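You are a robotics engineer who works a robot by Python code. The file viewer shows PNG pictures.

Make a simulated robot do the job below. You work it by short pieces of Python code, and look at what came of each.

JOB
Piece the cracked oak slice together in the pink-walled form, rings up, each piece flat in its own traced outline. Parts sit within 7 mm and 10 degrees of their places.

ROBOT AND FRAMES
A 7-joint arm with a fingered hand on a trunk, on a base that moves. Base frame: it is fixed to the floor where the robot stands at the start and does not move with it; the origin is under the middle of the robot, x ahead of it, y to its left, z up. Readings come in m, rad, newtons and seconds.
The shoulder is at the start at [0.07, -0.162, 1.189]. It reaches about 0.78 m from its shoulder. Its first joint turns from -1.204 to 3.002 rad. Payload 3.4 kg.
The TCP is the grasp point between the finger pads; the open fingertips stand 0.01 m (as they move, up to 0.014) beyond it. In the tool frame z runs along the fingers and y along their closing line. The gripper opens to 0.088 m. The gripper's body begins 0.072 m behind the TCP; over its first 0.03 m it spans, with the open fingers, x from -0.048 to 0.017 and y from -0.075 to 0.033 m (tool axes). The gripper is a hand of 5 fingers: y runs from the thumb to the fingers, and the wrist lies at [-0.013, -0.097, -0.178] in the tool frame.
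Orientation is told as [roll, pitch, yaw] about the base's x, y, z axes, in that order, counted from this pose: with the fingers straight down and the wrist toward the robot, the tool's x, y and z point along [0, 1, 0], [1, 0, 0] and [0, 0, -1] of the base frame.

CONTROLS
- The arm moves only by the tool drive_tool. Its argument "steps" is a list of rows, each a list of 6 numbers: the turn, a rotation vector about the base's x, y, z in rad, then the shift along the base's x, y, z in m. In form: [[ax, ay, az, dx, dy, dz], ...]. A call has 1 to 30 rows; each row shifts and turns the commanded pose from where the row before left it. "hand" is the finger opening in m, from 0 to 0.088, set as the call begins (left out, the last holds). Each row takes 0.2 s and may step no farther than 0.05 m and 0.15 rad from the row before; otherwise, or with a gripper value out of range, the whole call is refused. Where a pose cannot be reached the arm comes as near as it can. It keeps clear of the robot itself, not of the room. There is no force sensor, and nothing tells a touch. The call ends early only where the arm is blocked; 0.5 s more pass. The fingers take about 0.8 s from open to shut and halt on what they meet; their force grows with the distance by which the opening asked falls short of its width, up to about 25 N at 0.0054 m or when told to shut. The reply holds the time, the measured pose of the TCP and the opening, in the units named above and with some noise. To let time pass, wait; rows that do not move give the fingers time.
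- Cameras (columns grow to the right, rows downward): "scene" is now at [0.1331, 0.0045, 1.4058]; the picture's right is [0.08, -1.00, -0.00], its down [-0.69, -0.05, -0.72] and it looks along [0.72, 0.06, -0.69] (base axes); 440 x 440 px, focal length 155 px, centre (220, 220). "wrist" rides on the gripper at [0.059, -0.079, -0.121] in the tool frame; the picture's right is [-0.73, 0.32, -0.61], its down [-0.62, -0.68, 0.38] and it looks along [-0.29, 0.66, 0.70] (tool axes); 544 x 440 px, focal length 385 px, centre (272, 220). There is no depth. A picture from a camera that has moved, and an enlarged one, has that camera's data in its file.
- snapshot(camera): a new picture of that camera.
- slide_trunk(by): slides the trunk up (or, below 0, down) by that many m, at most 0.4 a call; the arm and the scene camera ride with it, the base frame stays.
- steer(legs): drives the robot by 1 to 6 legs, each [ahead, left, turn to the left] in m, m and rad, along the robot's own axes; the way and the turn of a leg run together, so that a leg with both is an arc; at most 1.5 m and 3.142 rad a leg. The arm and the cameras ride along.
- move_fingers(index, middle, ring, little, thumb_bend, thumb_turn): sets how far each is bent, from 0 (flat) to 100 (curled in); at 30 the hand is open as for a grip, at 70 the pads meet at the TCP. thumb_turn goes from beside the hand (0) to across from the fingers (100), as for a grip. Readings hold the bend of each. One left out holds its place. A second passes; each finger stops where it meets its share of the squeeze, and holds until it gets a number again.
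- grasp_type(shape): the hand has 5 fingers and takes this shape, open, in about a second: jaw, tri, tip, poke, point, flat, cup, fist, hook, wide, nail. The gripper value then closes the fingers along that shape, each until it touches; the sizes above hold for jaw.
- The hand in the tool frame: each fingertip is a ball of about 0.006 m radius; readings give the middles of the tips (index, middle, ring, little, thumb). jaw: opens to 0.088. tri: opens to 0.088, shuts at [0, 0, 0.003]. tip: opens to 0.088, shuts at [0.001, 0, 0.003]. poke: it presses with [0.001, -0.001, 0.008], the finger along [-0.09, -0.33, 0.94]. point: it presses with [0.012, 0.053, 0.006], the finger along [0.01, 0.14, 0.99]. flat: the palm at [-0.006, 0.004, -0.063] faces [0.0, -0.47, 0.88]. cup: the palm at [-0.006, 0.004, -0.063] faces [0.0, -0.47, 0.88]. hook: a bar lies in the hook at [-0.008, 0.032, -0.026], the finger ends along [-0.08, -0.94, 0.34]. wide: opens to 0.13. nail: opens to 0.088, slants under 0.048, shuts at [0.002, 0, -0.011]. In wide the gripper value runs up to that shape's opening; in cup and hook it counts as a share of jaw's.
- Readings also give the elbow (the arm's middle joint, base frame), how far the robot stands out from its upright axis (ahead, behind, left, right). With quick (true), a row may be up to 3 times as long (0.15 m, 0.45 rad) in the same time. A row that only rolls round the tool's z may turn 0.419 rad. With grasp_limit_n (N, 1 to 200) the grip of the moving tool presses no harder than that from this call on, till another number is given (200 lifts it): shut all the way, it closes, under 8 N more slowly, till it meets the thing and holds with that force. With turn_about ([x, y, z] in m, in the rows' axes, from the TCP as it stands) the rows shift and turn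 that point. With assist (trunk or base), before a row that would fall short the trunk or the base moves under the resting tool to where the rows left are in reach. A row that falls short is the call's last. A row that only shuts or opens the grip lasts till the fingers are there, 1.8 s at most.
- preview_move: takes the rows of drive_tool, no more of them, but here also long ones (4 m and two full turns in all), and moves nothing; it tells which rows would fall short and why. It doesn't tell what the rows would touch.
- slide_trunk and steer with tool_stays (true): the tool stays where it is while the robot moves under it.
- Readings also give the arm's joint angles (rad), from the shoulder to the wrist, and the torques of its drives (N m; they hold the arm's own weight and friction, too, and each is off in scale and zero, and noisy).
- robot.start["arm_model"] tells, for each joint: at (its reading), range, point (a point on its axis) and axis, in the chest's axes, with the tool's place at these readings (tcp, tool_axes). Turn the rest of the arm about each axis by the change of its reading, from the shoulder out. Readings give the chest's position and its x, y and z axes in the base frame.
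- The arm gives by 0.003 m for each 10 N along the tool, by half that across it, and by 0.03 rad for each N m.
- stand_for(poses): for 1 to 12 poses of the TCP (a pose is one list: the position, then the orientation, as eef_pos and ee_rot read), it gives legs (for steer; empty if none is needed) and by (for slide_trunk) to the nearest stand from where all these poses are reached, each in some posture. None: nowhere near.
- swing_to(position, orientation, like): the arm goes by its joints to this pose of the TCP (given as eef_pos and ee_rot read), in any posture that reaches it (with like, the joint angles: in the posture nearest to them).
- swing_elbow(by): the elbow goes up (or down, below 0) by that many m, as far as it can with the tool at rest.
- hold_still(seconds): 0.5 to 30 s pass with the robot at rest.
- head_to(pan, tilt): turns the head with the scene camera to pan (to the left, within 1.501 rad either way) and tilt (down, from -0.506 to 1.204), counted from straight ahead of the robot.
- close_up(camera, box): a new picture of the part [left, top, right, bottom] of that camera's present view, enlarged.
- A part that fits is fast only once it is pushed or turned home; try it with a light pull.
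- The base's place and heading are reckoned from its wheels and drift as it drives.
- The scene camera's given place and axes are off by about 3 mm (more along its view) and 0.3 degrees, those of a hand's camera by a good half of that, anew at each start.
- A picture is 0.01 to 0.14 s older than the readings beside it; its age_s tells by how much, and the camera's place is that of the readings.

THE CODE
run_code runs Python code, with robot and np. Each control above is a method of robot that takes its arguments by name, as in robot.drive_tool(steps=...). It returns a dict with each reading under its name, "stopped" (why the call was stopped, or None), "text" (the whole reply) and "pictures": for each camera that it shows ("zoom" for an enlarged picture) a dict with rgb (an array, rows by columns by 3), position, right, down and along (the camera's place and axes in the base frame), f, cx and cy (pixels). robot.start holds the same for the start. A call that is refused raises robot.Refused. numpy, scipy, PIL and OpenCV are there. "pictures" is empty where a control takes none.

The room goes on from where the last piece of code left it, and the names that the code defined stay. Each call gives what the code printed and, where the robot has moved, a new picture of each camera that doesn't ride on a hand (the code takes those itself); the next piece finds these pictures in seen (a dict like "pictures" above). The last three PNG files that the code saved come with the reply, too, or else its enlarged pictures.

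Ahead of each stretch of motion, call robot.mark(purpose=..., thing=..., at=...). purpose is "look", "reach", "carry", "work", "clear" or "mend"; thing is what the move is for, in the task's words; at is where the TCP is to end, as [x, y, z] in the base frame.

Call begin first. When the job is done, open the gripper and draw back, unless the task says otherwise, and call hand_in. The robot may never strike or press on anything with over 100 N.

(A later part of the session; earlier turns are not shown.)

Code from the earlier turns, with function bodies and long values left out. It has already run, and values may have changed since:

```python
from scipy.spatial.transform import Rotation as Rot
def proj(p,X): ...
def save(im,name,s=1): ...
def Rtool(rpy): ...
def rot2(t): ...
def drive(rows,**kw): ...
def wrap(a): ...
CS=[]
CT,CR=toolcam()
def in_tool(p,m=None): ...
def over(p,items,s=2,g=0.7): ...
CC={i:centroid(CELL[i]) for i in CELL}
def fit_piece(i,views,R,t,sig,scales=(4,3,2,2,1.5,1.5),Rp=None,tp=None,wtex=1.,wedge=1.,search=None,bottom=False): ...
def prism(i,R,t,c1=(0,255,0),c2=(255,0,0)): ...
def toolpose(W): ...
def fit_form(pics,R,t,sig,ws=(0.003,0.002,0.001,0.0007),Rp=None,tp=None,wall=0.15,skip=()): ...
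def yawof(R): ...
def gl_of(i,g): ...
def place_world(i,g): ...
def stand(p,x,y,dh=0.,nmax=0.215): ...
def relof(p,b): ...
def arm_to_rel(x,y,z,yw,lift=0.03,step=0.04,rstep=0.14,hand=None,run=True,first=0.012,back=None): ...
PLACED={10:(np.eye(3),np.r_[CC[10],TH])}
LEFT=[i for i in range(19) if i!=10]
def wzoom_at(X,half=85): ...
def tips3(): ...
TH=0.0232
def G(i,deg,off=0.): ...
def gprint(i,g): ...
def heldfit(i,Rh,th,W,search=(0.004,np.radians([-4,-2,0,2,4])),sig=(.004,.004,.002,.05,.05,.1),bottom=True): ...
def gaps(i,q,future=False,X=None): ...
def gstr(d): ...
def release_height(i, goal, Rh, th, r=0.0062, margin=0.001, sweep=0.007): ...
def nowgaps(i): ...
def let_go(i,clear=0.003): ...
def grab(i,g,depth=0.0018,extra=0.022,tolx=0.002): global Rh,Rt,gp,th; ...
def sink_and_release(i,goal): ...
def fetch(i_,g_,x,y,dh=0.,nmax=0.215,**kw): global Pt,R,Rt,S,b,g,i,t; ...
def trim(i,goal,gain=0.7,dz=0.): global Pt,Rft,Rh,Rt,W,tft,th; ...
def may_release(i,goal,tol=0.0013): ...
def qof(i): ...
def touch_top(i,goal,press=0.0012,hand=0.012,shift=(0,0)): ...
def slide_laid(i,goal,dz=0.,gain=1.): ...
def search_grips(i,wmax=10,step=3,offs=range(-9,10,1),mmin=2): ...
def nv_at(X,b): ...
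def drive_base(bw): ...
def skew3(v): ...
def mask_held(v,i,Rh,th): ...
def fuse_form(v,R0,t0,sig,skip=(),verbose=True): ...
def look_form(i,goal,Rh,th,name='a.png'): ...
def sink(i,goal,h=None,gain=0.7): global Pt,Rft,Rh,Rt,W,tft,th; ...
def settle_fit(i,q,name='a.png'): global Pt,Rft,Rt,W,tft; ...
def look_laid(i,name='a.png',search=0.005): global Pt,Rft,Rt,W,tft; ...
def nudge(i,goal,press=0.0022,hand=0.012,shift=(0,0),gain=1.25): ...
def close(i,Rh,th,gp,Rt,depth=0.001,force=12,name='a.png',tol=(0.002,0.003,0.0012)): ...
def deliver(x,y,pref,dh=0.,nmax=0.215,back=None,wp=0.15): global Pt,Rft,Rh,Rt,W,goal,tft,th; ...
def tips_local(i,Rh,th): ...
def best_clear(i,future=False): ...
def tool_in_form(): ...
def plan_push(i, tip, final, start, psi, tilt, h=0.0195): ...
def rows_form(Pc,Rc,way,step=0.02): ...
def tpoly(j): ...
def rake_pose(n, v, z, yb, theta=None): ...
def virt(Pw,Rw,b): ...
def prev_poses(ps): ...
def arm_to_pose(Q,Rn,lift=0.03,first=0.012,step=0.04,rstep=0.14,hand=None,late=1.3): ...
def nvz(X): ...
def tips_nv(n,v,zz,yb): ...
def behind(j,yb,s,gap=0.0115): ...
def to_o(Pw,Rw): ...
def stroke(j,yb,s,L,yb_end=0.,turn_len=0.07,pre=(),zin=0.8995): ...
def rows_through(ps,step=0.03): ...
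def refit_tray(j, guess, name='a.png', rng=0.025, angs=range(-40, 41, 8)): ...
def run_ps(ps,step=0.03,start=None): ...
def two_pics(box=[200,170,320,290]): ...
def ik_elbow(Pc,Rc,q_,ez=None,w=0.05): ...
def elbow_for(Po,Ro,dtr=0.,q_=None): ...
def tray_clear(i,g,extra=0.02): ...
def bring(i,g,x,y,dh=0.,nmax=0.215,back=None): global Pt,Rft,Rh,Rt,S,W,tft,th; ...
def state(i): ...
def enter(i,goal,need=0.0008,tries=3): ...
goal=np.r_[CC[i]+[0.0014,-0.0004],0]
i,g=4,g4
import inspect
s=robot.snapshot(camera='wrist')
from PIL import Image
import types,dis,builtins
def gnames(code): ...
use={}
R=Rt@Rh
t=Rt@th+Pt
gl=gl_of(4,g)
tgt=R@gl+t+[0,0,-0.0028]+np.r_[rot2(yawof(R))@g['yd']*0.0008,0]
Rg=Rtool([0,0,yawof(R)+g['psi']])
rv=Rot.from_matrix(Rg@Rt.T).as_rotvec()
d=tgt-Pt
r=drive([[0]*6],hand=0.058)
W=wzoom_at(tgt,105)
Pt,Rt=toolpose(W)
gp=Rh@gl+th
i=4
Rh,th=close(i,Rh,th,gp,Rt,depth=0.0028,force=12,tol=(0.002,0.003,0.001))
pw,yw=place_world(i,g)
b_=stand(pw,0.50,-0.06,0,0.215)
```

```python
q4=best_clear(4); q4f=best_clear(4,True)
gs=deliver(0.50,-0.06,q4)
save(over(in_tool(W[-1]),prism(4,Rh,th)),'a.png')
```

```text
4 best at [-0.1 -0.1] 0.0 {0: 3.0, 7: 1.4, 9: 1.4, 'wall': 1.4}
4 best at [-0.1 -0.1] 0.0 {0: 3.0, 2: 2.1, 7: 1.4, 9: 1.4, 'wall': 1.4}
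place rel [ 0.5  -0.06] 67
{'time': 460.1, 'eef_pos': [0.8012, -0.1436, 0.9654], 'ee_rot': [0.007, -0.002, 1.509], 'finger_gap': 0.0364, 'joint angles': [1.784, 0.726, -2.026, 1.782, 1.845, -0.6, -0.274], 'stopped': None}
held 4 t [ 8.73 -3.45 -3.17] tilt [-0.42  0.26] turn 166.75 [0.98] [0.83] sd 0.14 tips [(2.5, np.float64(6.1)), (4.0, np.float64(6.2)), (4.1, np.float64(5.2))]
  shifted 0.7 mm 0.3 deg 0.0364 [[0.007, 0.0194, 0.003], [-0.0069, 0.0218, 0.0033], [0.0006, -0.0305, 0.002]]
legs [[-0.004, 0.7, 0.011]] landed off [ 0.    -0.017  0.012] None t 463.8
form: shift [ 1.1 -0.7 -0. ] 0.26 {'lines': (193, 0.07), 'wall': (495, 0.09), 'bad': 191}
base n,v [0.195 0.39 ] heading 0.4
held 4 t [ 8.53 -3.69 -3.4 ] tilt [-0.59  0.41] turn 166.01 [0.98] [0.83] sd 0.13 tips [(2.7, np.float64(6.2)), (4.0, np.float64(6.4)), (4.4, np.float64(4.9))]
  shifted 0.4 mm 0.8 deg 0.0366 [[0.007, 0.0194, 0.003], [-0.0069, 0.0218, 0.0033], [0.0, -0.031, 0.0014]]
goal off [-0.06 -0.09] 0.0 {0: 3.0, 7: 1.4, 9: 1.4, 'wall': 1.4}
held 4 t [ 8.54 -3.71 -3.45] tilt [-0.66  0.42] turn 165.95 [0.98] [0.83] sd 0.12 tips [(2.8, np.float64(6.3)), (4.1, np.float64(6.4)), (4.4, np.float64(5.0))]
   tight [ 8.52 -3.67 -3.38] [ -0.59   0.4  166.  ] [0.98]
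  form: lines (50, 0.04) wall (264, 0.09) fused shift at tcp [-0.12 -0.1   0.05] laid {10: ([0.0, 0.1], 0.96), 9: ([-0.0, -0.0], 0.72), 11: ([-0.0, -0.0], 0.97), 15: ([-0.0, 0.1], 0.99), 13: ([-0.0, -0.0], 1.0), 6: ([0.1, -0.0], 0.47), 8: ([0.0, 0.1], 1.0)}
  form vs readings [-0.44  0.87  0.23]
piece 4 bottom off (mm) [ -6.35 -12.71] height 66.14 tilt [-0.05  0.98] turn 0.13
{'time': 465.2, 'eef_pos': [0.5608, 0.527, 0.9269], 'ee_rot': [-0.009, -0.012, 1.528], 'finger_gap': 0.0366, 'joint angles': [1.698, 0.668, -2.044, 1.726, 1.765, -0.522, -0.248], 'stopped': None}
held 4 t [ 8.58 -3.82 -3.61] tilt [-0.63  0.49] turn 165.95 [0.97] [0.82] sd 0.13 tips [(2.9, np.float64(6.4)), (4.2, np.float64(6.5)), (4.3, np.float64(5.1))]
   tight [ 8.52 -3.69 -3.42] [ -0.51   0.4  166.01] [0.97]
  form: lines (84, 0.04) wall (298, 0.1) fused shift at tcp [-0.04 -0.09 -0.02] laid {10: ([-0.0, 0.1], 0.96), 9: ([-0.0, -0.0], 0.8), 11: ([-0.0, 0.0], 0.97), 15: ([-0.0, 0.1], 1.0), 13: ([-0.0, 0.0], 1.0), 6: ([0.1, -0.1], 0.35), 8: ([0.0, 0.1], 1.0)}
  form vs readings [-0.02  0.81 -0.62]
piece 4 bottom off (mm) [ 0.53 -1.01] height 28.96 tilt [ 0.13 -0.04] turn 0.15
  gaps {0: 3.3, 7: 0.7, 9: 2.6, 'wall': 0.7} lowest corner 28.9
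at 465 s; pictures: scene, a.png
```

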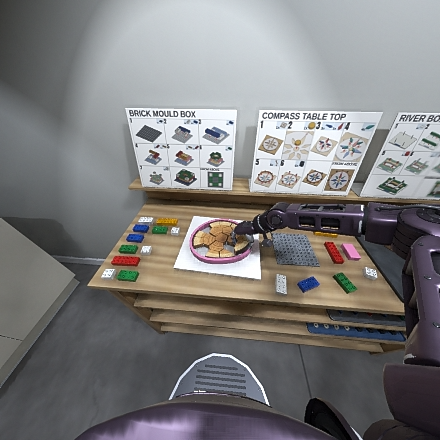

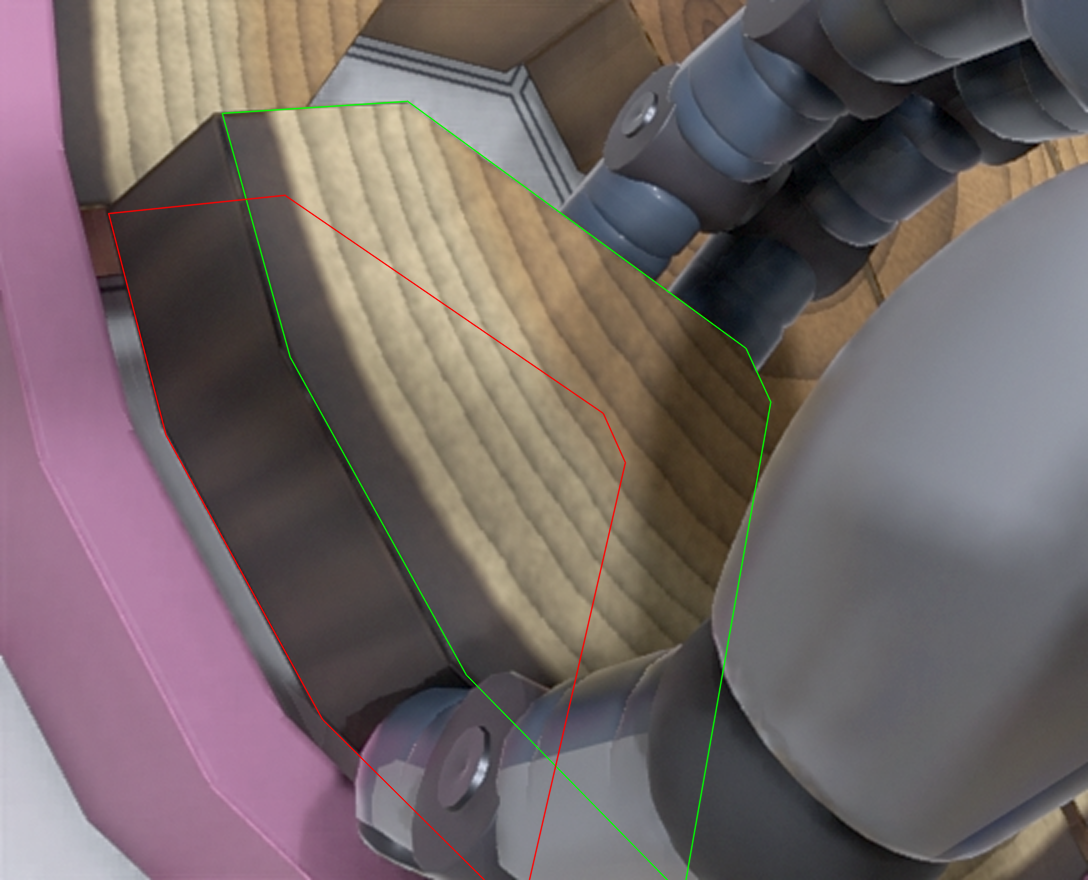

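```python
ok=enter(4,goal,need=0.0007)
print(ok,may_release(4,goal),release_height(4,goal,Rh,th))
save(over(in_tool(W[-1]),prism(4,Rh,th)),'a.png')
```

```text
trim [-0.53  0.65 -0.69] -0.11
held 4 t [ 8.55 -3.77 -3.53] tilt [-0.59  0.45] turn 165.96 [0.97] [0.82] sd 0.13 tips [(2.8, np.float64(6.3)), (4.1, np.float64(6.5)), (4.3, np.float64(5.1))]
   tight [ 8.53 -3.71 -3.44] [ -0.51   0.41 166.02] [0.97]
  form: lines (83, 0.04) wall (305, 0.09) fused shift at tcp [-0.1  -0.05  0.1 ] laid {10: ([0.0, 0.3], 0.96), 9: ([-0.0, -0.1], 0.79), 11: ([-0.0, -0.1], 0.97), 15: ([-0.1, 0.1], 1.0), 13: ([-0.0, 0.0], 1.0), 6: ([0.1, -0.0], 0.34), 8: ([0.0, 0.1], 1.0)}
  form vs readings [-0.59  0.25  0.85]
piece 4 bottom off (mm) [ 0.28 -0.18] height 28.32 tilt [ 0.16 -0.12] turn 0.16
  gaps {0: 2.9, 7: 1.0, 9: 1.7, 'wall': 1.4} lowest corner 28.3
corr [-0.14  0.08]
{'time': 466.8, 'eef_pos': [0.5579, 0.5274, 0.9152], 'ee_rot': [-0.011, -0.011, 1.519], 'finger_gap': 0.037, 'joint angles': [1.676, 0.661, -2.054, 1.719, 1.731, -0.496, -0.223], 'stopped': None}
held 4 t [ 8.71 -3.84 -3.06] tilt [ 1.17 -0.4 ] turn 167.18 [0.97] [0.82] sd 0.24 tips [(2.9, np.float64(6.3)), (2.6, np.float64(6.2)), (4.0, np.float64(5.8))]
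   tight [ 8.75 -4.03 -3.32] [  0.56  -0.34 166.77] [0.97]
  form: lines (78, 0.05) wall (256, 0.08) fused shift at tcp [-0.11 -0.05  0.07] laid {10: ([0.0, 0.3], 0.96), 9: ([-0.0, -0.1], 0.83), 11: ([-0.0, -0.1], 0.97), 15: ([-0.1, 0.2], 1.0), 13: ([-0.0, 0.0], 1.0), 6: ([0.1, 0.0], 0.33), 8: ([0.0, 0.2], 1.0)}
  form vs readings [-0.71 -0.01 -0.73]
piece 4 bottom off (mm) [-0.07 -0.42] height 16.86 tilt [ 0.71 -1.28] turn -1.08
  release height 16.9
  gaps {0: 3.4, 7: 1.2, 9: 1.3, 'wall': 0.4} lowest corner 16.3
True True 0.016543775346418432
at 467 s; pictures: scene, a.png
```

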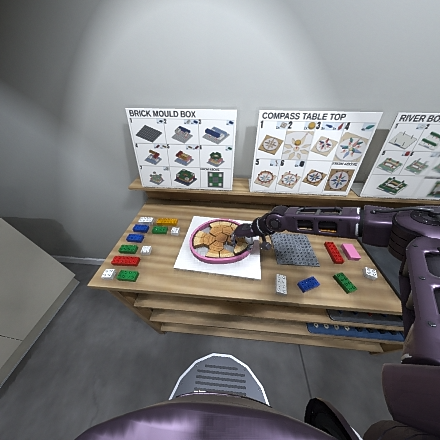

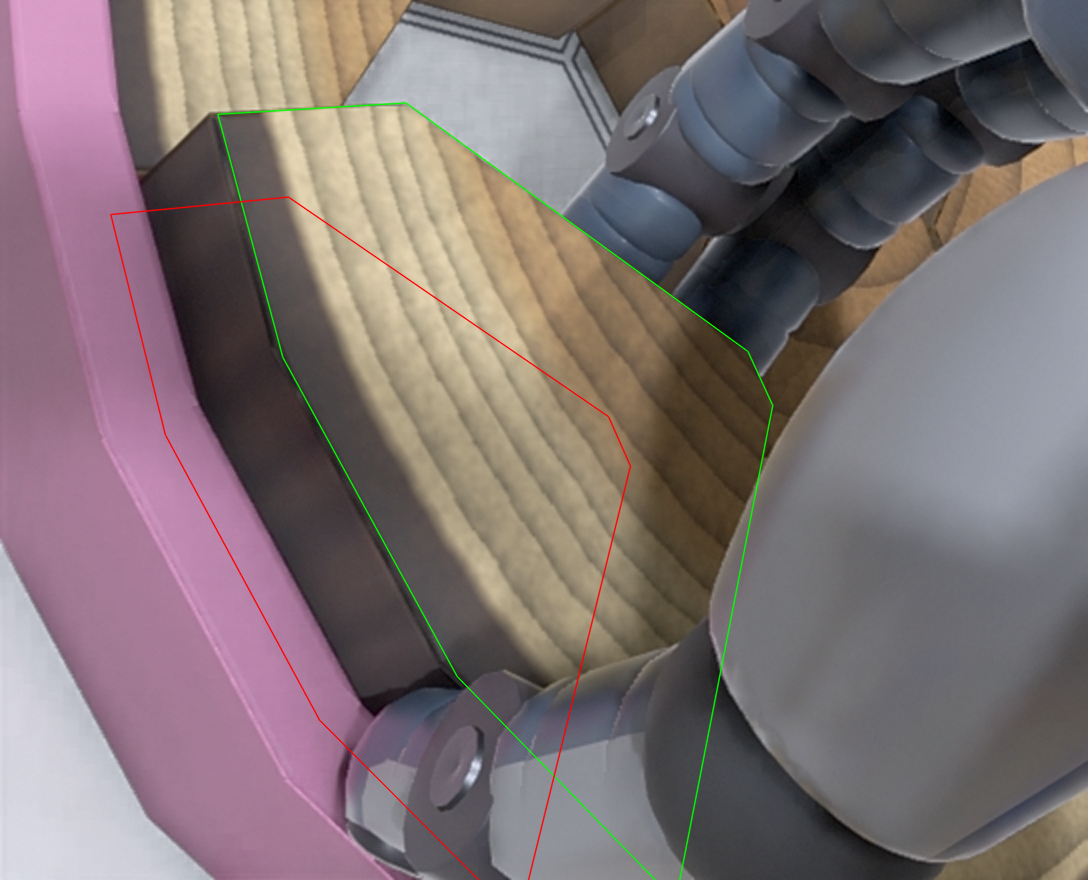

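```python
ok=let_go(4); print(ok, (qof(4)-np.r_[CC[4],0])*[1e3,1e3,57.3], gstr(gaps(4,qof(4))))
Image.fromarray(robot.snapshot(camera='wrist')['pictures']['wrist']['rgb']).resize((1088,880)).save('w.png')
```

```text
468.2 0.0568 [[0.0078, 0.0343, 0.0019], [-0.0072, 0.0343, 0.003], [0.0, -0.0359, 0.0035]]
  form: lines (97, 0.05) wall (256, 0.09) fused shift at tcp [-0.02 -0.09  0.06] laid {10: ([-0.0, 0.3], 0.96), 9: ([-0.1, 0.0], 0.9), 11: ([-0.0, -0.0], 0.97), 15: ([-0.1, 0.2], 1.0), 13: ([-0.0, 0.0], 1.0), 8: ([0.0, 0.1], 1.0)}
settled [0.99] [0.86]
piece 4 bottom off (mm) [-0.81 -0.07] height -0.21 tilt [0.13 0.06] turn -1.22
piece 4 bottom off (mm) [-0.87 -0.19] height -0.06 tilt [-0.  0.] turn -1.31
  gaps {0: 3.7, 2: 1.8, 7: 1.9, 9: 0.5, 'wall': 0.2}
True [-0.8694 -0.1918 -1.314 ] {0: 3.7, 7: 1.9, 9: 0.5, 'wall': 0.2}
at 468 s; pictures: scene, a.png, w.png
```

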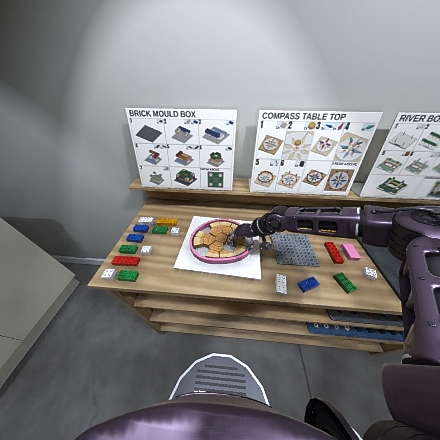

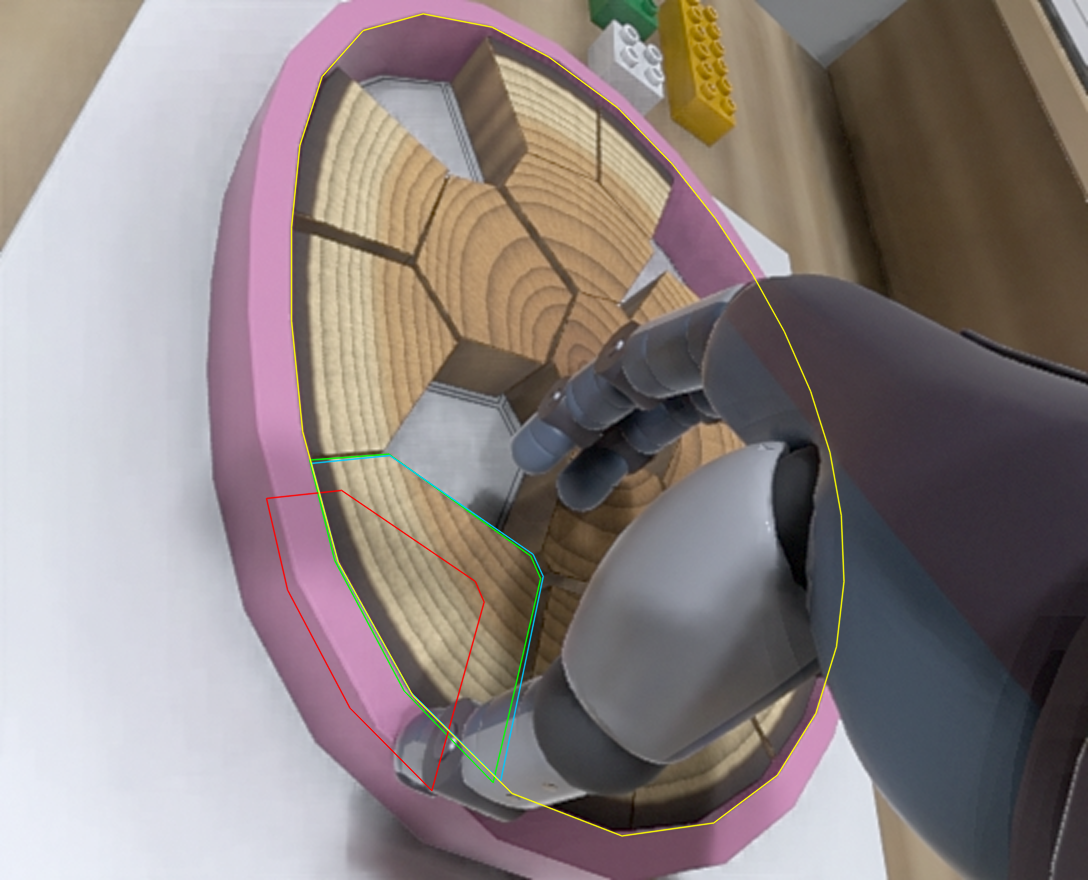

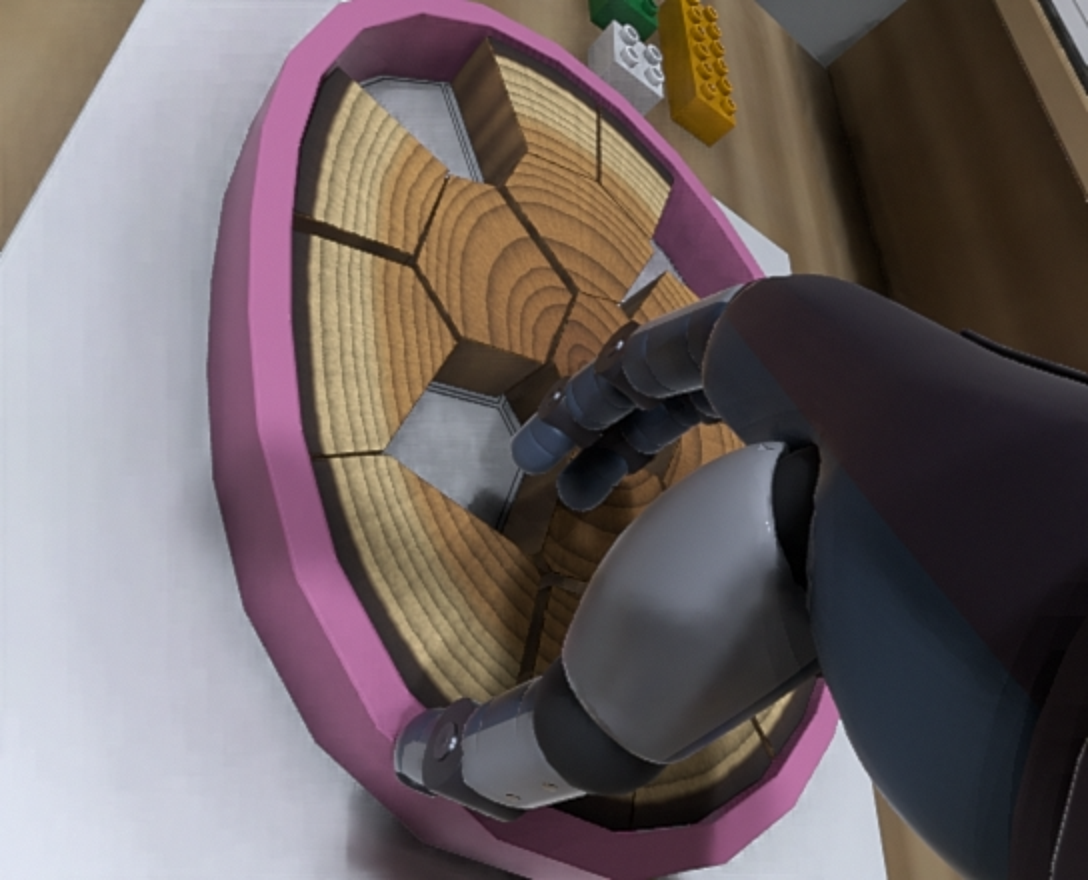

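```python
print(LEFT, sorted(PLACED))
g2=G(2,-12,0); gprint(2,g2); print(tray_clear(2,g2))
fetch(2,g2,0.61,-0.2)
```

```text
[1, 2, 3] [0, 4, 5, 6, 7, 8, 9, 10, 11, 12, 13, 14, 15, 16, 17, 18]
 2 place  -12 pick    5 wedge  2.2 margin 12 off   0 w 37 skew -0.4 wall  20 [2. 2. 3.]
[([0.854, -0.412], {}), ([0.854, -0.426], {}), ([0.782, -0.415], {})]
None
 2 place  -12 pick    5 wedge  2.2 margin 12 off   0 w 37 skew -0.4 wall  20 [2. 2. 3.]
pick rel [ 0.61 -0.2 ] -3
{'time': 471.1, 'eef_pos': [0.6959, 0.4017, 0.9899], 'ee_rot': [-0.002, 0.0, 0.309], 'finger_gap': 0.0567, 'joint angles': [1.901, 0.819, -2.131, 1.672, 1.155, -0.866, 1.129], 'stopped': None}
form (140, 0.07) (623, 0.1)
10 off   1.4   1.3 turn  -0.6  moved -0.0  0.0 [0.98] [0.96] 
18 off   1.8  -1.0 turn  -0.3  moved -0.0  0.0 [0.95] [1.0] 
 9 off  -0.4  -0.9 turn  -0.0  moved -0.0  0.1 [0.97] [0.91] 
 7 off   0.4  -1.0 turn  -0.6  moved  1.1  0.0 [0.96] [0.97] 
11 off  -0.3   1.8 turn  -0.8  moved  0.1 -0.0 [0.97] [1.0] 
12 off  -1.1  -2.4 turn  -0.7  moved  1.0  0.1 [0.98] [0.98] 
16 off   2.6  -1.7 turn  -0.7  moved -0.0  0.0 [0.96] [0.98] 
15 off   1.6   1.6 turn  -0.1  moved  0.0  0.0 [0.99] [0.99] 
 5 off   0.1  -2.7 turn  -1.4  moved  0.0 -0.0 [0.98] [0.98] 
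13 off  -1.2   0.3 turn   0.5  moved  0.1 -0.0 [0.98] [1.0] 
 6 off  -0.9   4.0 turn   1.3  moved  0.0 -0.0 [0.96] [1.0] 
17 off   1.2  -0.7 turn  -0.6  moved  0.0 -0.0 [0.97] [1.0] 
14 off   3.9  -0.4 turn  -1.6  moved  0.0 -0.0 [0.98] [1.0] 
 8 off   0.2   2.6 turn   1.0  moved  0.0  0.0 [0.98] [1.0] 
 0 off   0.7   0.7 turn   0.3  moved  0.1 -0.0 [0.96] [1.0] 
 4 off  -0.9  -0.2 turn  -1.4  moved  0.0  0.0 [0.99] [0.93] 
legs [[0.009, -0.611, -0.006]] landed off [-0.007  0.014  0.008] None t 474.7
tray: seen [1, 2, 3] resid [0.5 0.7 0.9] drift change [-2.9  7.8] 0.74
base n,v [ 0.207 -0.202] heading -0.3
seen 2 [ 0.3 -1.2 -0. ] [0.81] [1.0]
  edges [ 0.15 -0.08 -0.4 ] [(98, -0.01), (39, 0.11)]
  texture renewed
[ 0.019  0.011 -0.101] [ 0.6119 -0.213 ]
at 475 s; pictures: scene, b.png, a.png
```

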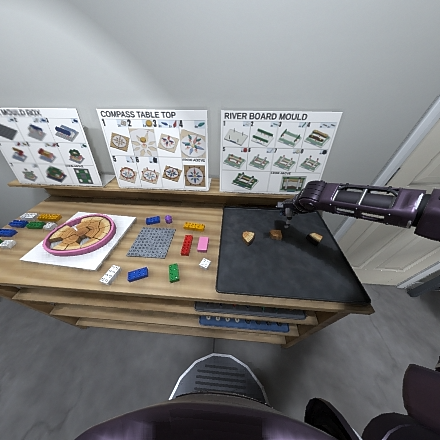

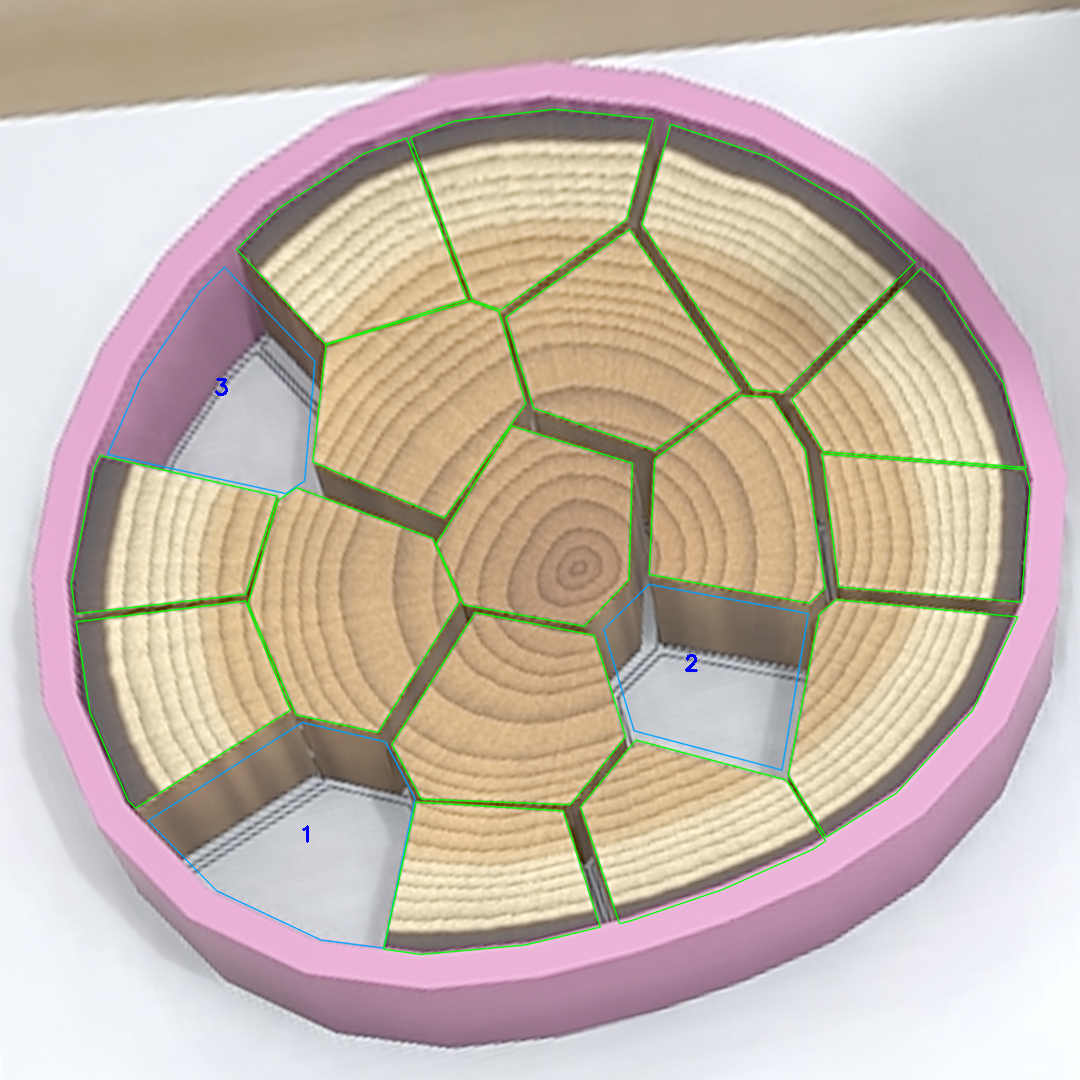

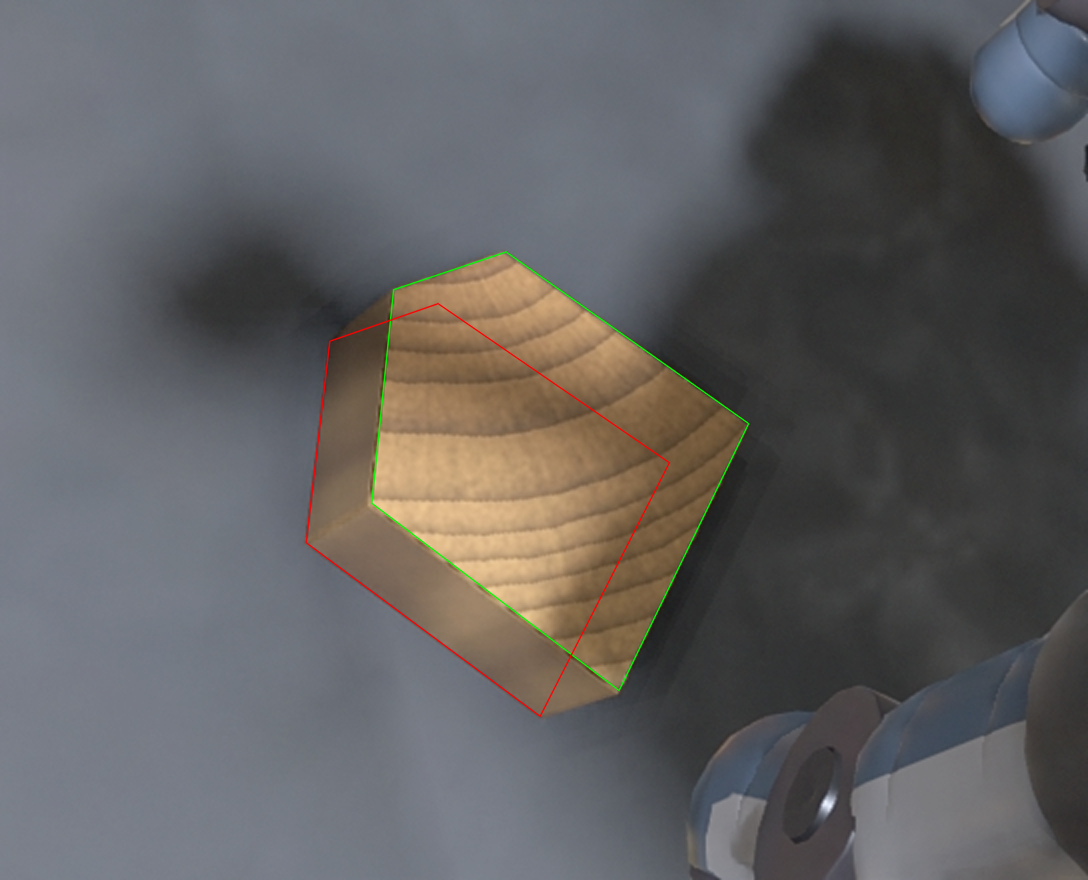

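```python
grab(2,g,depth=0.0028)
print(Rh@gl_of(2,g)+th)
q2=best_clear(2)
pw,yw=place_world(i,g); b_=stand(pw,0.50,-0.15,0,0.215); print(relof(pw,b_),np.degrees(wrap(yw-b_[2])), b_)
```

```text
{'time': 477.0, 'eef_pos': [0.9341, -0.1386, 0.8859], 'ee_rot': [-0.001, 0.001, 0.305], 'finger_gap': 0.0598, 'joint angles': [1.648, 0.71, -2.147, 1.466, 0.981, -0.691, 1.246], 'stopped': None}
grip point in tool [ 0.21  0.23 -2.09] {'ncc': [0.93], 'vis': [0.82], 'edge': [(64, -0.0), (30, -0.04)], 'sd': array([0.07, 0.07, 0.13, 0.13, 0.12, 0.1 ])}
478.7 0.0337 [[0.0081, 0.0208, 0.0024], [-0.007, 0.0221, 0.0028], [0.0001, -0.0236, 0.0015]]
held 2 t [-0.09  0.32 -2.16] tilt [-0.34  0.16] turn 76.84 [0.91] [0.77] sd 0.14 tips [(2.2, np.float64(4.6)), (2.8, np.float64(4.9)), (4.7, np.float64(3.7))]
[-0.0001  0.     -0.0022]
2 best at [0.4 0.4] 0.1 {0: 2.2, 4: 2.2, 6: 3.5, 9: 2.3, 13: 2.2}
[ 0.5  -0.15] -21.34900385159677 [0.1203 0.5651 0.157 ]
at 479 s; pictures: scene, a.png
```

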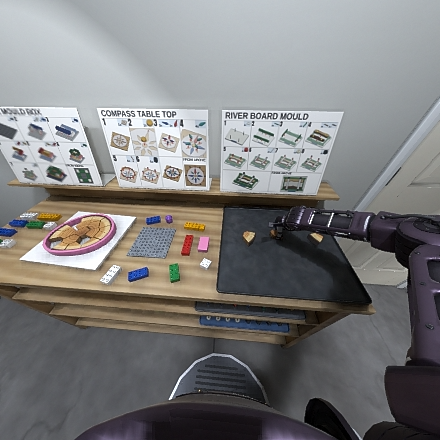

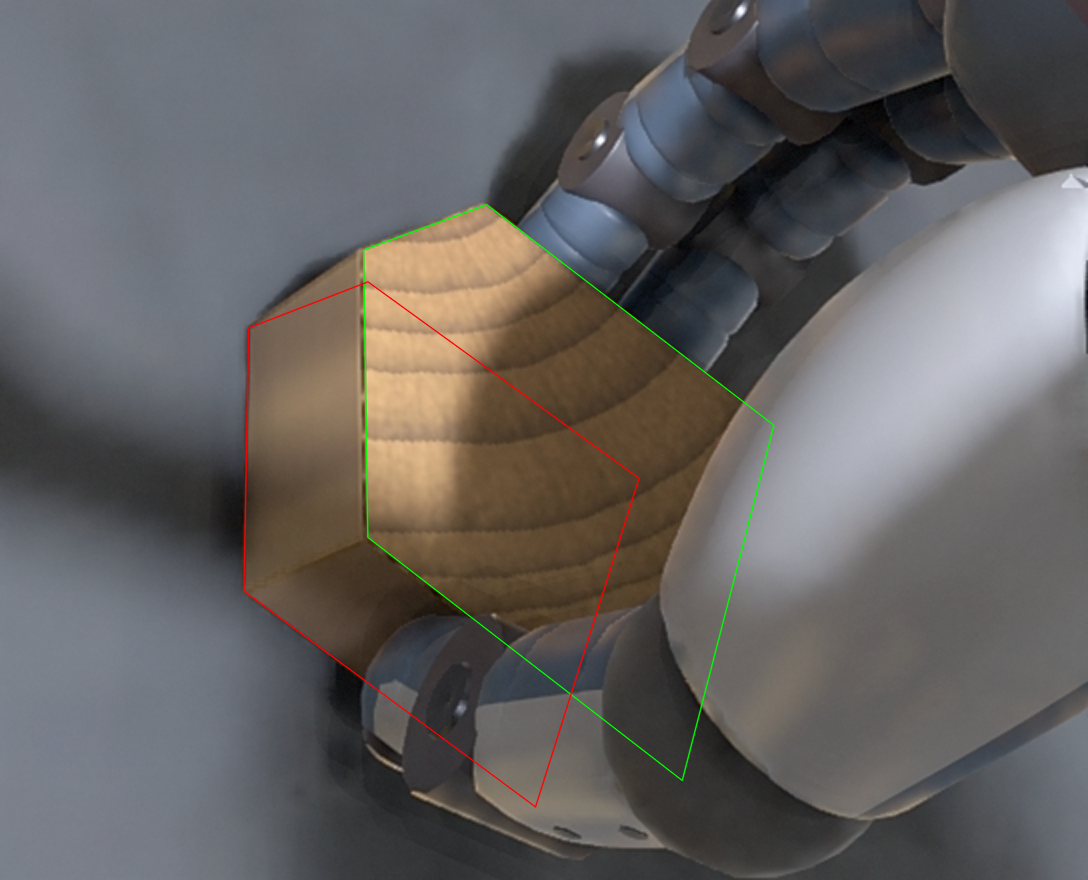

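```python
gs=deliver(0.52,-0.12,q2)
save(over(in_tool(W[-1]),prism(2,Rh,th)),'a.png')
```

```text
place rel [ 0.52 -0.12] -21
{'time': 481.4, 'eef_pos': [0.8171, -0.0875, 0.9643], 'ee_rot': [-0.001, 0.001, -0.007], 'finger_gap': 0.0332, 'joint angles': [1.859, 0.607, -2.11, 1.97, 0.979, -1.283, 1.899], 'stopped': None}
held 2 t [ 0.12 -0.39 -2.57] tilt [-0.3   0.27] turn 77.93 [0.96] [0.75] sd 0.13 tips [(2.8, np.float64(5.2)), (3.3, np.float64(5.3)), (3.9, np.float64(4.2))]
  shifted 0.8 mm 1.1 deg 0.0332 [[0.0065, 0.0209, 0.0027], [-0.0078, 0.0218, 0.0029], [0.0001, -0.0236, 0.0015]]
legs [[-0.022, 0.711, 0.004]] landed off [ 0.005  0.012 -0.008] None t 485.5
form: shift [ 9.5  2.  -0. ] 0.01 {'lines': (152, 0.06), 'wall': (376, 0.1), 'bad': 164}
base n,v [0.187 0.52 ] heading -0.5
held 2 t [ 0.6  -0.52 -2.4 ] tilt [ 0.14 -0.04] turn 77.51 [0.91] [0.75] sd 0.14 tips [(3.3, np.float64(5.8)), (3.6, np.float64(5.0)), (4.0, np.float64(4.5))]
  shifted 0.5 mm 0.7 deg 0.0331 [[0.0077, 0.0212, 0.0034], [-0.0063, 0.022, 0.0026], [0.0009, -0.0238, 0.0021]]
goal off [0.36 0.41] 0.13 {0: 2.2, 4: 2.2, 6: 3.5, 9: 2.3, 13: 2.2}
held 2 t [ 0.59 -0.51 -2.4 ] tilt [ 0.09 -0.02] turn 77.47 [0.91] [0.75] sd 0.14 tips [(3.3, np.float64(5.8)), (3.6, np.float64(5.0)), (4.1, np.float64(4.5))]
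   tight [ 0.56 -0.49 -2.42] [-0.11  0.1  77.33] [0.92]
  form: lines (67, 0.05) wall (208, 0.1) fused shift at tcp [-0.17 -0.01  0.17] laid {18: ([0.0, 0.1], 0.99), 9: ([-0.2, -0.0], 0.89), 11: ([-0.1, -0.0], 0.7), 16: ([0.2, -0.1], 0.95), 5: ([-0.1, 0.0], 0.82), 13: ([-0.1, -0.0], 1.0), 6: ([-0.0, -0.0], 1.0), 17: ([-0.0, 0.0], 1.0), 14: ([0.0, 0.0], 1.0), 8: ([-0.0, 0.0], 0.74)}
  form vs readings [0.44 0.39 0.79]
piece 2 bottom off (mm) [-0.69  3.76] height 63.74 tilt [0.14 0.2 ] turn 0.1
{'time': 486.3, 'eef_pos': [0.5475, 0.5764, 0.9279], 'ee_rot': [-0.003, 0.001, -0.007], 'finger_gap': 0.0331, 'joint angles': [1.772, 0.6, -2.129, 1.944, 0.887, -1.258, 1.939], 'stopped': None}
held 2 t [ 0.48 -0.42 -2.37] tilt [-0.71  0.19] turn 77.11 [0.93] [0.75] sd 0.12 tips [(3.3, np.float64(5.8)), (3.5, np.float64(4.8)), (4.1, np.float64(4.6))]
   tight [ 0.5  -0.44 -2.41] [-0.58  0.23 77.14] [0.93]
  form: lines (33, 0.09) wall (84, 0.1) fused shift at tcp [-1.2   2.42  1.49] laid {18: ([-0.1, 0.0], 0.99), 9: ([-0.2, -0.6], 0.87), 11: ([-0.3, -0.9], 0.73), 16: ([-0.2, -0.3], 0.97), 5: ([0.0, -0.1], 0.74), 13: ([-0.4, -0.7], 1.0), 6: ([-0.3, -0.5], 0.99), 17: ([-0.1, -0.2], 1.0), 14: ([-0.3, -0.4], 1.0), 8: ([-0.5, -0.6], 0.79)}
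  form vs readings [0.94 0.42 0.66]
piece 2 bottom off (mm) [-0.43  1.4 ] height 27.68 tilt [0.58 0.03] turn 0.61
  gaps {0: 2.7, 4: 3.3, 6: 2.9, 9: 1.4, 13: 0.7} lowest corner 27.4
at 486 s; pictures: scene, a.png
```

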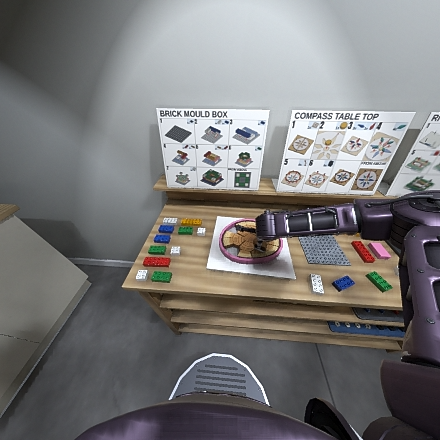

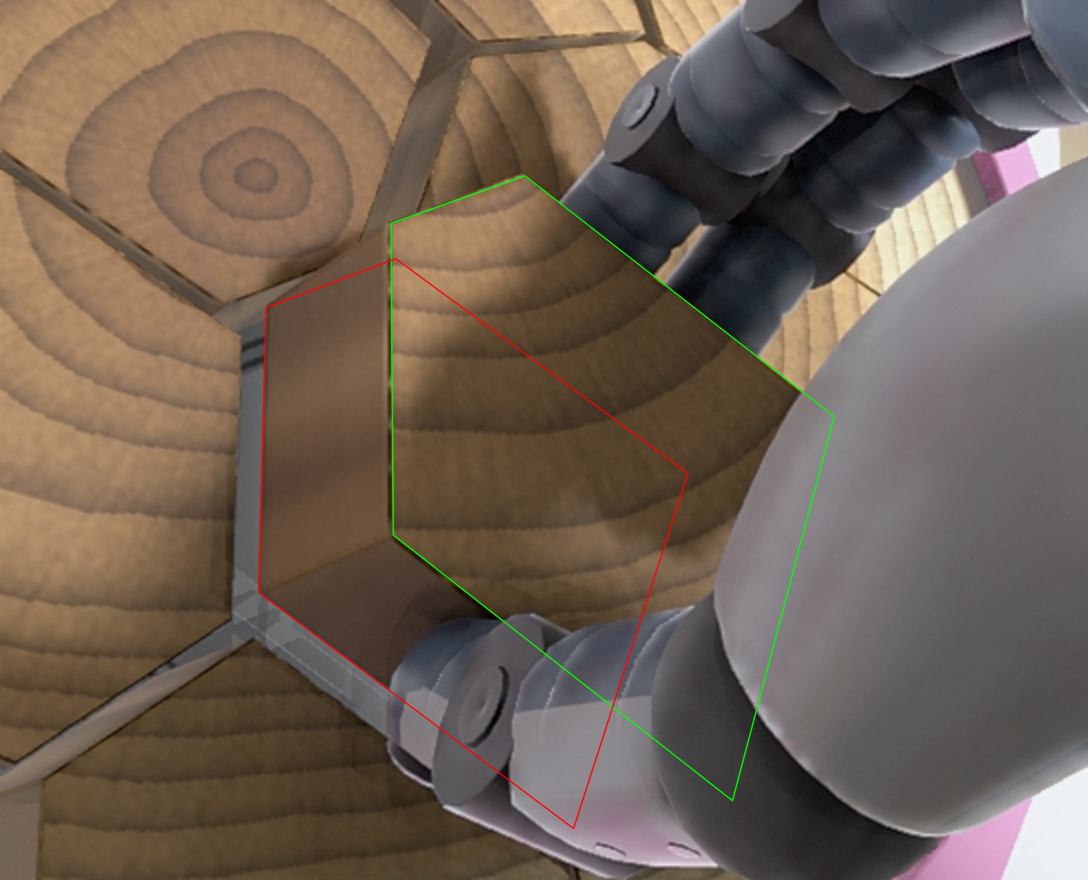

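```python
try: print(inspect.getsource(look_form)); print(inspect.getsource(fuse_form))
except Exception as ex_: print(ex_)
W,Rh,th,Rft,tft,Pt,Rt=look_form(i,goal,Rh,th); nowgaps(i)
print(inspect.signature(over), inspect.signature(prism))
```

```text
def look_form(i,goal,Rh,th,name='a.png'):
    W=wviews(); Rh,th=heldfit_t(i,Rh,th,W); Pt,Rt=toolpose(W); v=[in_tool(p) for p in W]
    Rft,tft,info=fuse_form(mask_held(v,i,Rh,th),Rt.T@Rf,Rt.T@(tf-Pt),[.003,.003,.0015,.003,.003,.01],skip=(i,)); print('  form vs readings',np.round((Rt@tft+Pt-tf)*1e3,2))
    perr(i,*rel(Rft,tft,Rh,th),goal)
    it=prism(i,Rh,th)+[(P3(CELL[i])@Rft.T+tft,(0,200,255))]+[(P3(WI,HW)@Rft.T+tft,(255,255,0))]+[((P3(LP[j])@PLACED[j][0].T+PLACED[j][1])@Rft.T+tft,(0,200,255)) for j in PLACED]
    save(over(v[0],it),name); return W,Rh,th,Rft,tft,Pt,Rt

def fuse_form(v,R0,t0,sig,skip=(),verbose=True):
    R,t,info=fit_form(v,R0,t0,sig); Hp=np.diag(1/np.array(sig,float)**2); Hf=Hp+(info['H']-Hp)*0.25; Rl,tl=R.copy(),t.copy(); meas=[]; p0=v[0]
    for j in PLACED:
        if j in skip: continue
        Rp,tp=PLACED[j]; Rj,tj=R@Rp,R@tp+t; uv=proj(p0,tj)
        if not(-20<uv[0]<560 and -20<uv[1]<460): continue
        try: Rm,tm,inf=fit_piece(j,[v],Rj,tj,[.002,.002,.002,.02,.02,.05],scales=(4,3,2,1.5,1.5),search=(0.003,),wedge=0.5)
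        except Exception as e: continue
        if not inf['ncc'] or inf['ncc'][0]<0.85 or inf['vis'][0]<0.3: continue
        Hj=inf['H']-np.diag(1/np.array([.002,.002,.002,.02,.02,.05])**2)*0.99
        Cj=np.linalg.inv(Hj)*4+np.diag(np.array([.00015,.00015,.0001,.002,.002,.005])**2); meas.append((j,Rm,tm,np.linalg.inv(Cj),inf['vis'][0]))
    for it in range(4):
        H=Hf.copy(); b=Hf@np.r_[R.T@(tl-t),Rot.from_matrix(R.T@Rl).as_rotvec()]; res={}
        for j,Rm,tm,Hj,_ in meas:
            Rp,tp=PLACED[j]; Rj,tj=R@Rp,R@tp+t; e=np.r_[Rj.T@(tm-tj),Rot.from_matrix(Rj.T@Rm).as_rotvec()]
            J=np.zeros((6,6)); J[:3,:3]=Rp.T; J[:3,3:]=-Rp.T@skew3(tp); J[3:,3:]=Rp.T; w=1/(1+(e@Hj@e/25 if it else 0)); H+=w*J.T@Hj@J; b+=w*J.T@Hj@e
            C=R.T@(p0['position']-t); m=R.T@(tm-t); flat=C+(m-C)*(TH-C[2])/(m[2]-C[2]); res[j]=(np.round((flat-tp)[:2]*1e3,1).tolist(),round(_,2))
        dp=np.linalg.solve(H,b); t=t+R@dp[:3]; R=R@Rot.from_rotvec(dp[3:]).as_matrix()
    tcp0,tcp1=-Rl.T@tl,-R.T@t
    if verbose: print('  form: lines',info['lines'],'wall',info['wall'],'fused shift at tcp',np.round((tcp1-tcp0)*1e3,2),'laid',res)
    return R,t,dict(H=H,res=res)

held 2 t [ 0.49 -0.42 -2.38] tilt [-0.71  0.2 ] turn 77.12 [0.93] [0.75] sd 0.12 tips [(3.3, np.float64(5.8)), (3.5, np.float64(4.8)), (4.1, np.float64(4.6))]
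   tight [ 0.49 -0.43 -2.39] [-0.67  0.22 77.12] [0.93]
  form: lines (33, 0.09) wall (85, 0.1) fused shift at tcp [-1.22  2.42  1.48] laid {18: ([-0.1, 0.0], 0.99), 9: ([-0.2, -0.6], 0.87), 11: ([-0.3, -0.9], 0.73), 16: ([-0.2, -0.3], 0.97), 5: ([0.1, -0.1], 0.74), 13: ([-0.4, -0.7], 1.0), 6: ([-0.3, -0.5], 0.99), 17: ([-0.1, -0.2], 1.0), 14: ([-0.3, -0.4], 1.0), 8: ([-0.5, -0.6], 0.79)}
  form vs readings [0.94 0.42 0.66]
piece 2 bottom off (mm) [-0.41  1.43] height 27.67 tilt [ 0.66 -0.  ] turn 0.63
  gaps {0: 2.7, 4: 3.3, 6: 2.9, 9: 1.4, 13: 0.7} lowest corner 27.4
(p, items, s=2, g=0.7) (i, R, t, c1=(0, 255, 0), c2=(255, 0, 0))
at 486 s; pictures: a.png
```

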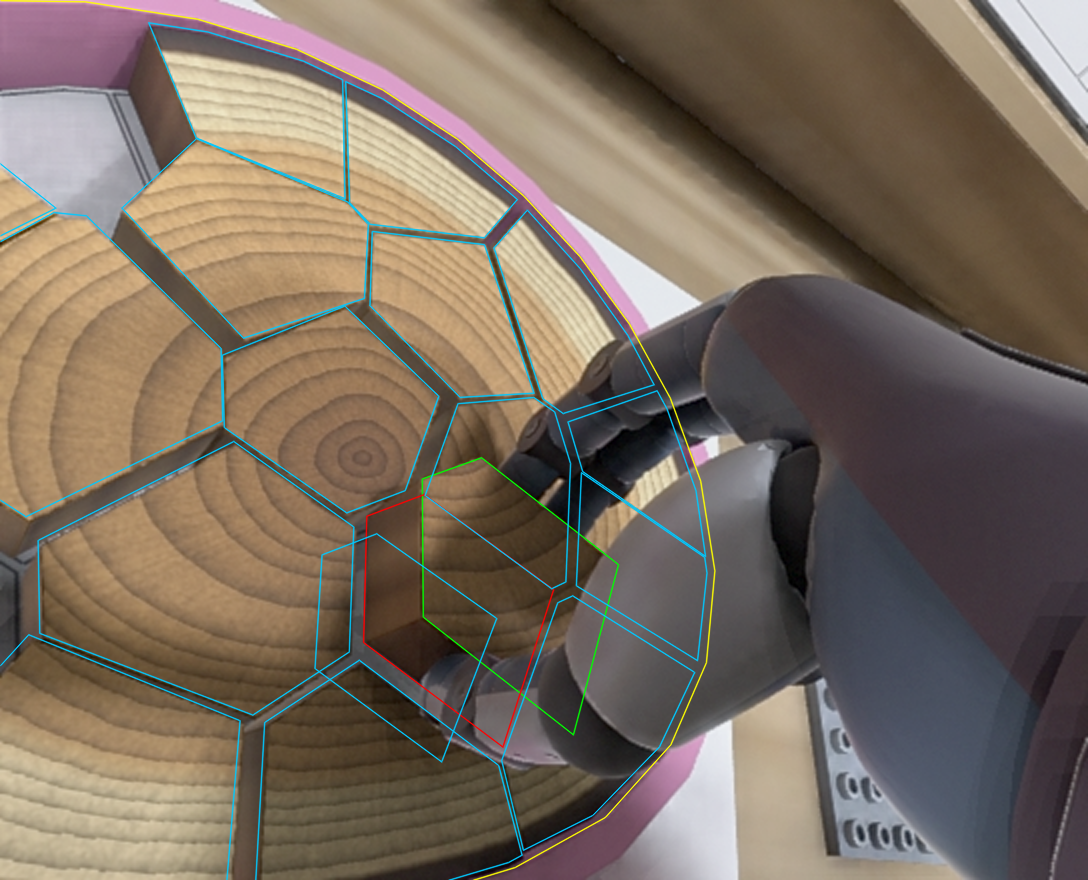

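```python
def fuse_form(v,Ri,ti,sig,skip=(),verbose=True):
    R,t,info=fit_form(v,Ri,ti,sig); Hp=np.diag(1/np.array(sig,float)**2); Hf=Hp+(info['H']-Hp)*0.25; Rl,tl=R.copy(),t.copy(); meas=[]; p0=v[0]
    for j in PLACED:
        if j in skip: continue
        Rp,tp=PLACED[j]; Rj,tj=R@Rp,R@tp+t; uv=proj(p0,tj)
        if not(-20<uv[0]<560 and -20<uv[1]<460): continue
        try: Rm,tm,inf=fit_piece(j,[v],Rj,tj,[.002,.002,.002,.02,.02,.05],scales=(4,3,2,1.5,1.5),search=(0.003,),wedge=0.5)
        except Exception as e: continue
        if not inf['ncc'] or inf['ncc'][0]<0.85 or inf['vis'][0]<0.3: continue
        Hj=inf['H']-np.diag(1/np.array([.002,.002,.002,.02,.02,.05])**2)*0.99
        Cj=np.linalg.inv(Hj)*4+np.diag(np.array([.00015,.00015,.0001,.002,.002,.005])**2); meas.append((j,Rm,tm,np.linalg.inv(Cj),inf['vis'][0]))
    def solve(Hf,Rl,tl,R,t):
        for it in range(4):
            H=Hf.copy(); b=Hf@np.r_[R.T@(tl-t),Rot.from_matrix(R.T@Rl).as_rotvec()]; res={}
            for j,Rm,tm,Hj,_ in meas:
                Rp,tp=PLACED[j]; Rj,tj=R@Rp,R@tp+t; e=np.r_[Rj.T@(tm-tj),Rot.from_matrix(Rj.T@Rm).as_rotvec()]
                J=np.zeros((6,6)); J[:3,:3]=Rp.T; J[:3,3:]=-Rp.T@skew3(tp); J[3:,3:]=Rp.T; w=1/(1+(e@Hj@e/25 if it else 0)); H+=w*J.T@Hj@J; b+=w*J.T@Hj@e
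                C=R.T@(p0['position']-t); m=R.T@(tm-t); flat=C+(m-C)*(TH-C[2])/(m[2]-C[2]); res[j]=(np.round((flat-tp)[:2]*1e3,1).tolist(),round(_,2))
            dp=np.linalg.solve(H,b); t=t+R@dp[:3]; R=R@Rot.from_rotvec(dp[3:]).as_matrix()
        return R,t,H,res
    R,t,H,res=solve(Hf,Rl,tl,R,t)
    tcp0,tcp1=-Rl.T@tl,-R.T@t
    if np.linalg.norm(tcp1-tcp0)>0.0008 and len(meas)>=5:
        R,t,H,res=solve(Hp,Ri,ti,R,t); tcp1=-R.T@t
        if verbose: print('  (laid pieces only)')
    if verbose: print('  form: lines',info['lines'],'wall',info['wall'],'fused shift at tcp',np.round((tcp1-tcp0)*1e3,2),'laid',res)
    return R,t,dict(H=H,res=res)
W,Rh,th,Rft,tft,Pt,Rt=look_form(i,goal,Rh,th); nowgaps(i)
```

```text
held 2 t [ 0.49 -0.43 -2.38] tilt [-0.72  0.2 ] turn 77.12 [0.93] [0.75] sd 0.12 tips [(3.3, np.float64(5.8)), (3.5, np.float64(4.8)), (4.1, np.float64(4.6))]
   tight [ 0.49 -0.43 -2.38] [-0.7   0.21 77.12] [0.93]
  (laid pieces only)
  form: lines (33, 0.09) wall (87, 0.1) fused shift at tcp [-1.29  3.15  1.99] laid {18: ([0.2, 0.1], 0.99), 9: ([-0.2, 0.0], 0.86), 11: ([-0.2, -0.1], 0.73), 16: ([0.2, -0.0], 0.97), 5: ([0.1, -0.0], 0.74), 13: ([-0.1, -0.1], 1.0), 6: ([0.0, -0.1], 0.99), 17: ([0.1, -0.0], 1.0), 14: ([0.1, 0.0], 1.0), 8: ([-0.0, 0.0], 0.79)}
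  form vs readings [ 1.09 -0.12  0.26]
piece 2 bottom off (mm) [-0.56  2.17] height 28.17 tilt [0.65 0.12] turn 0.36
  gaps {0: 3.1, 4: 4.1, 6: 2.4, 9: 1.2, 13: 0.0} lowest corner 27.9
at 486 s; pictures: a.png
```

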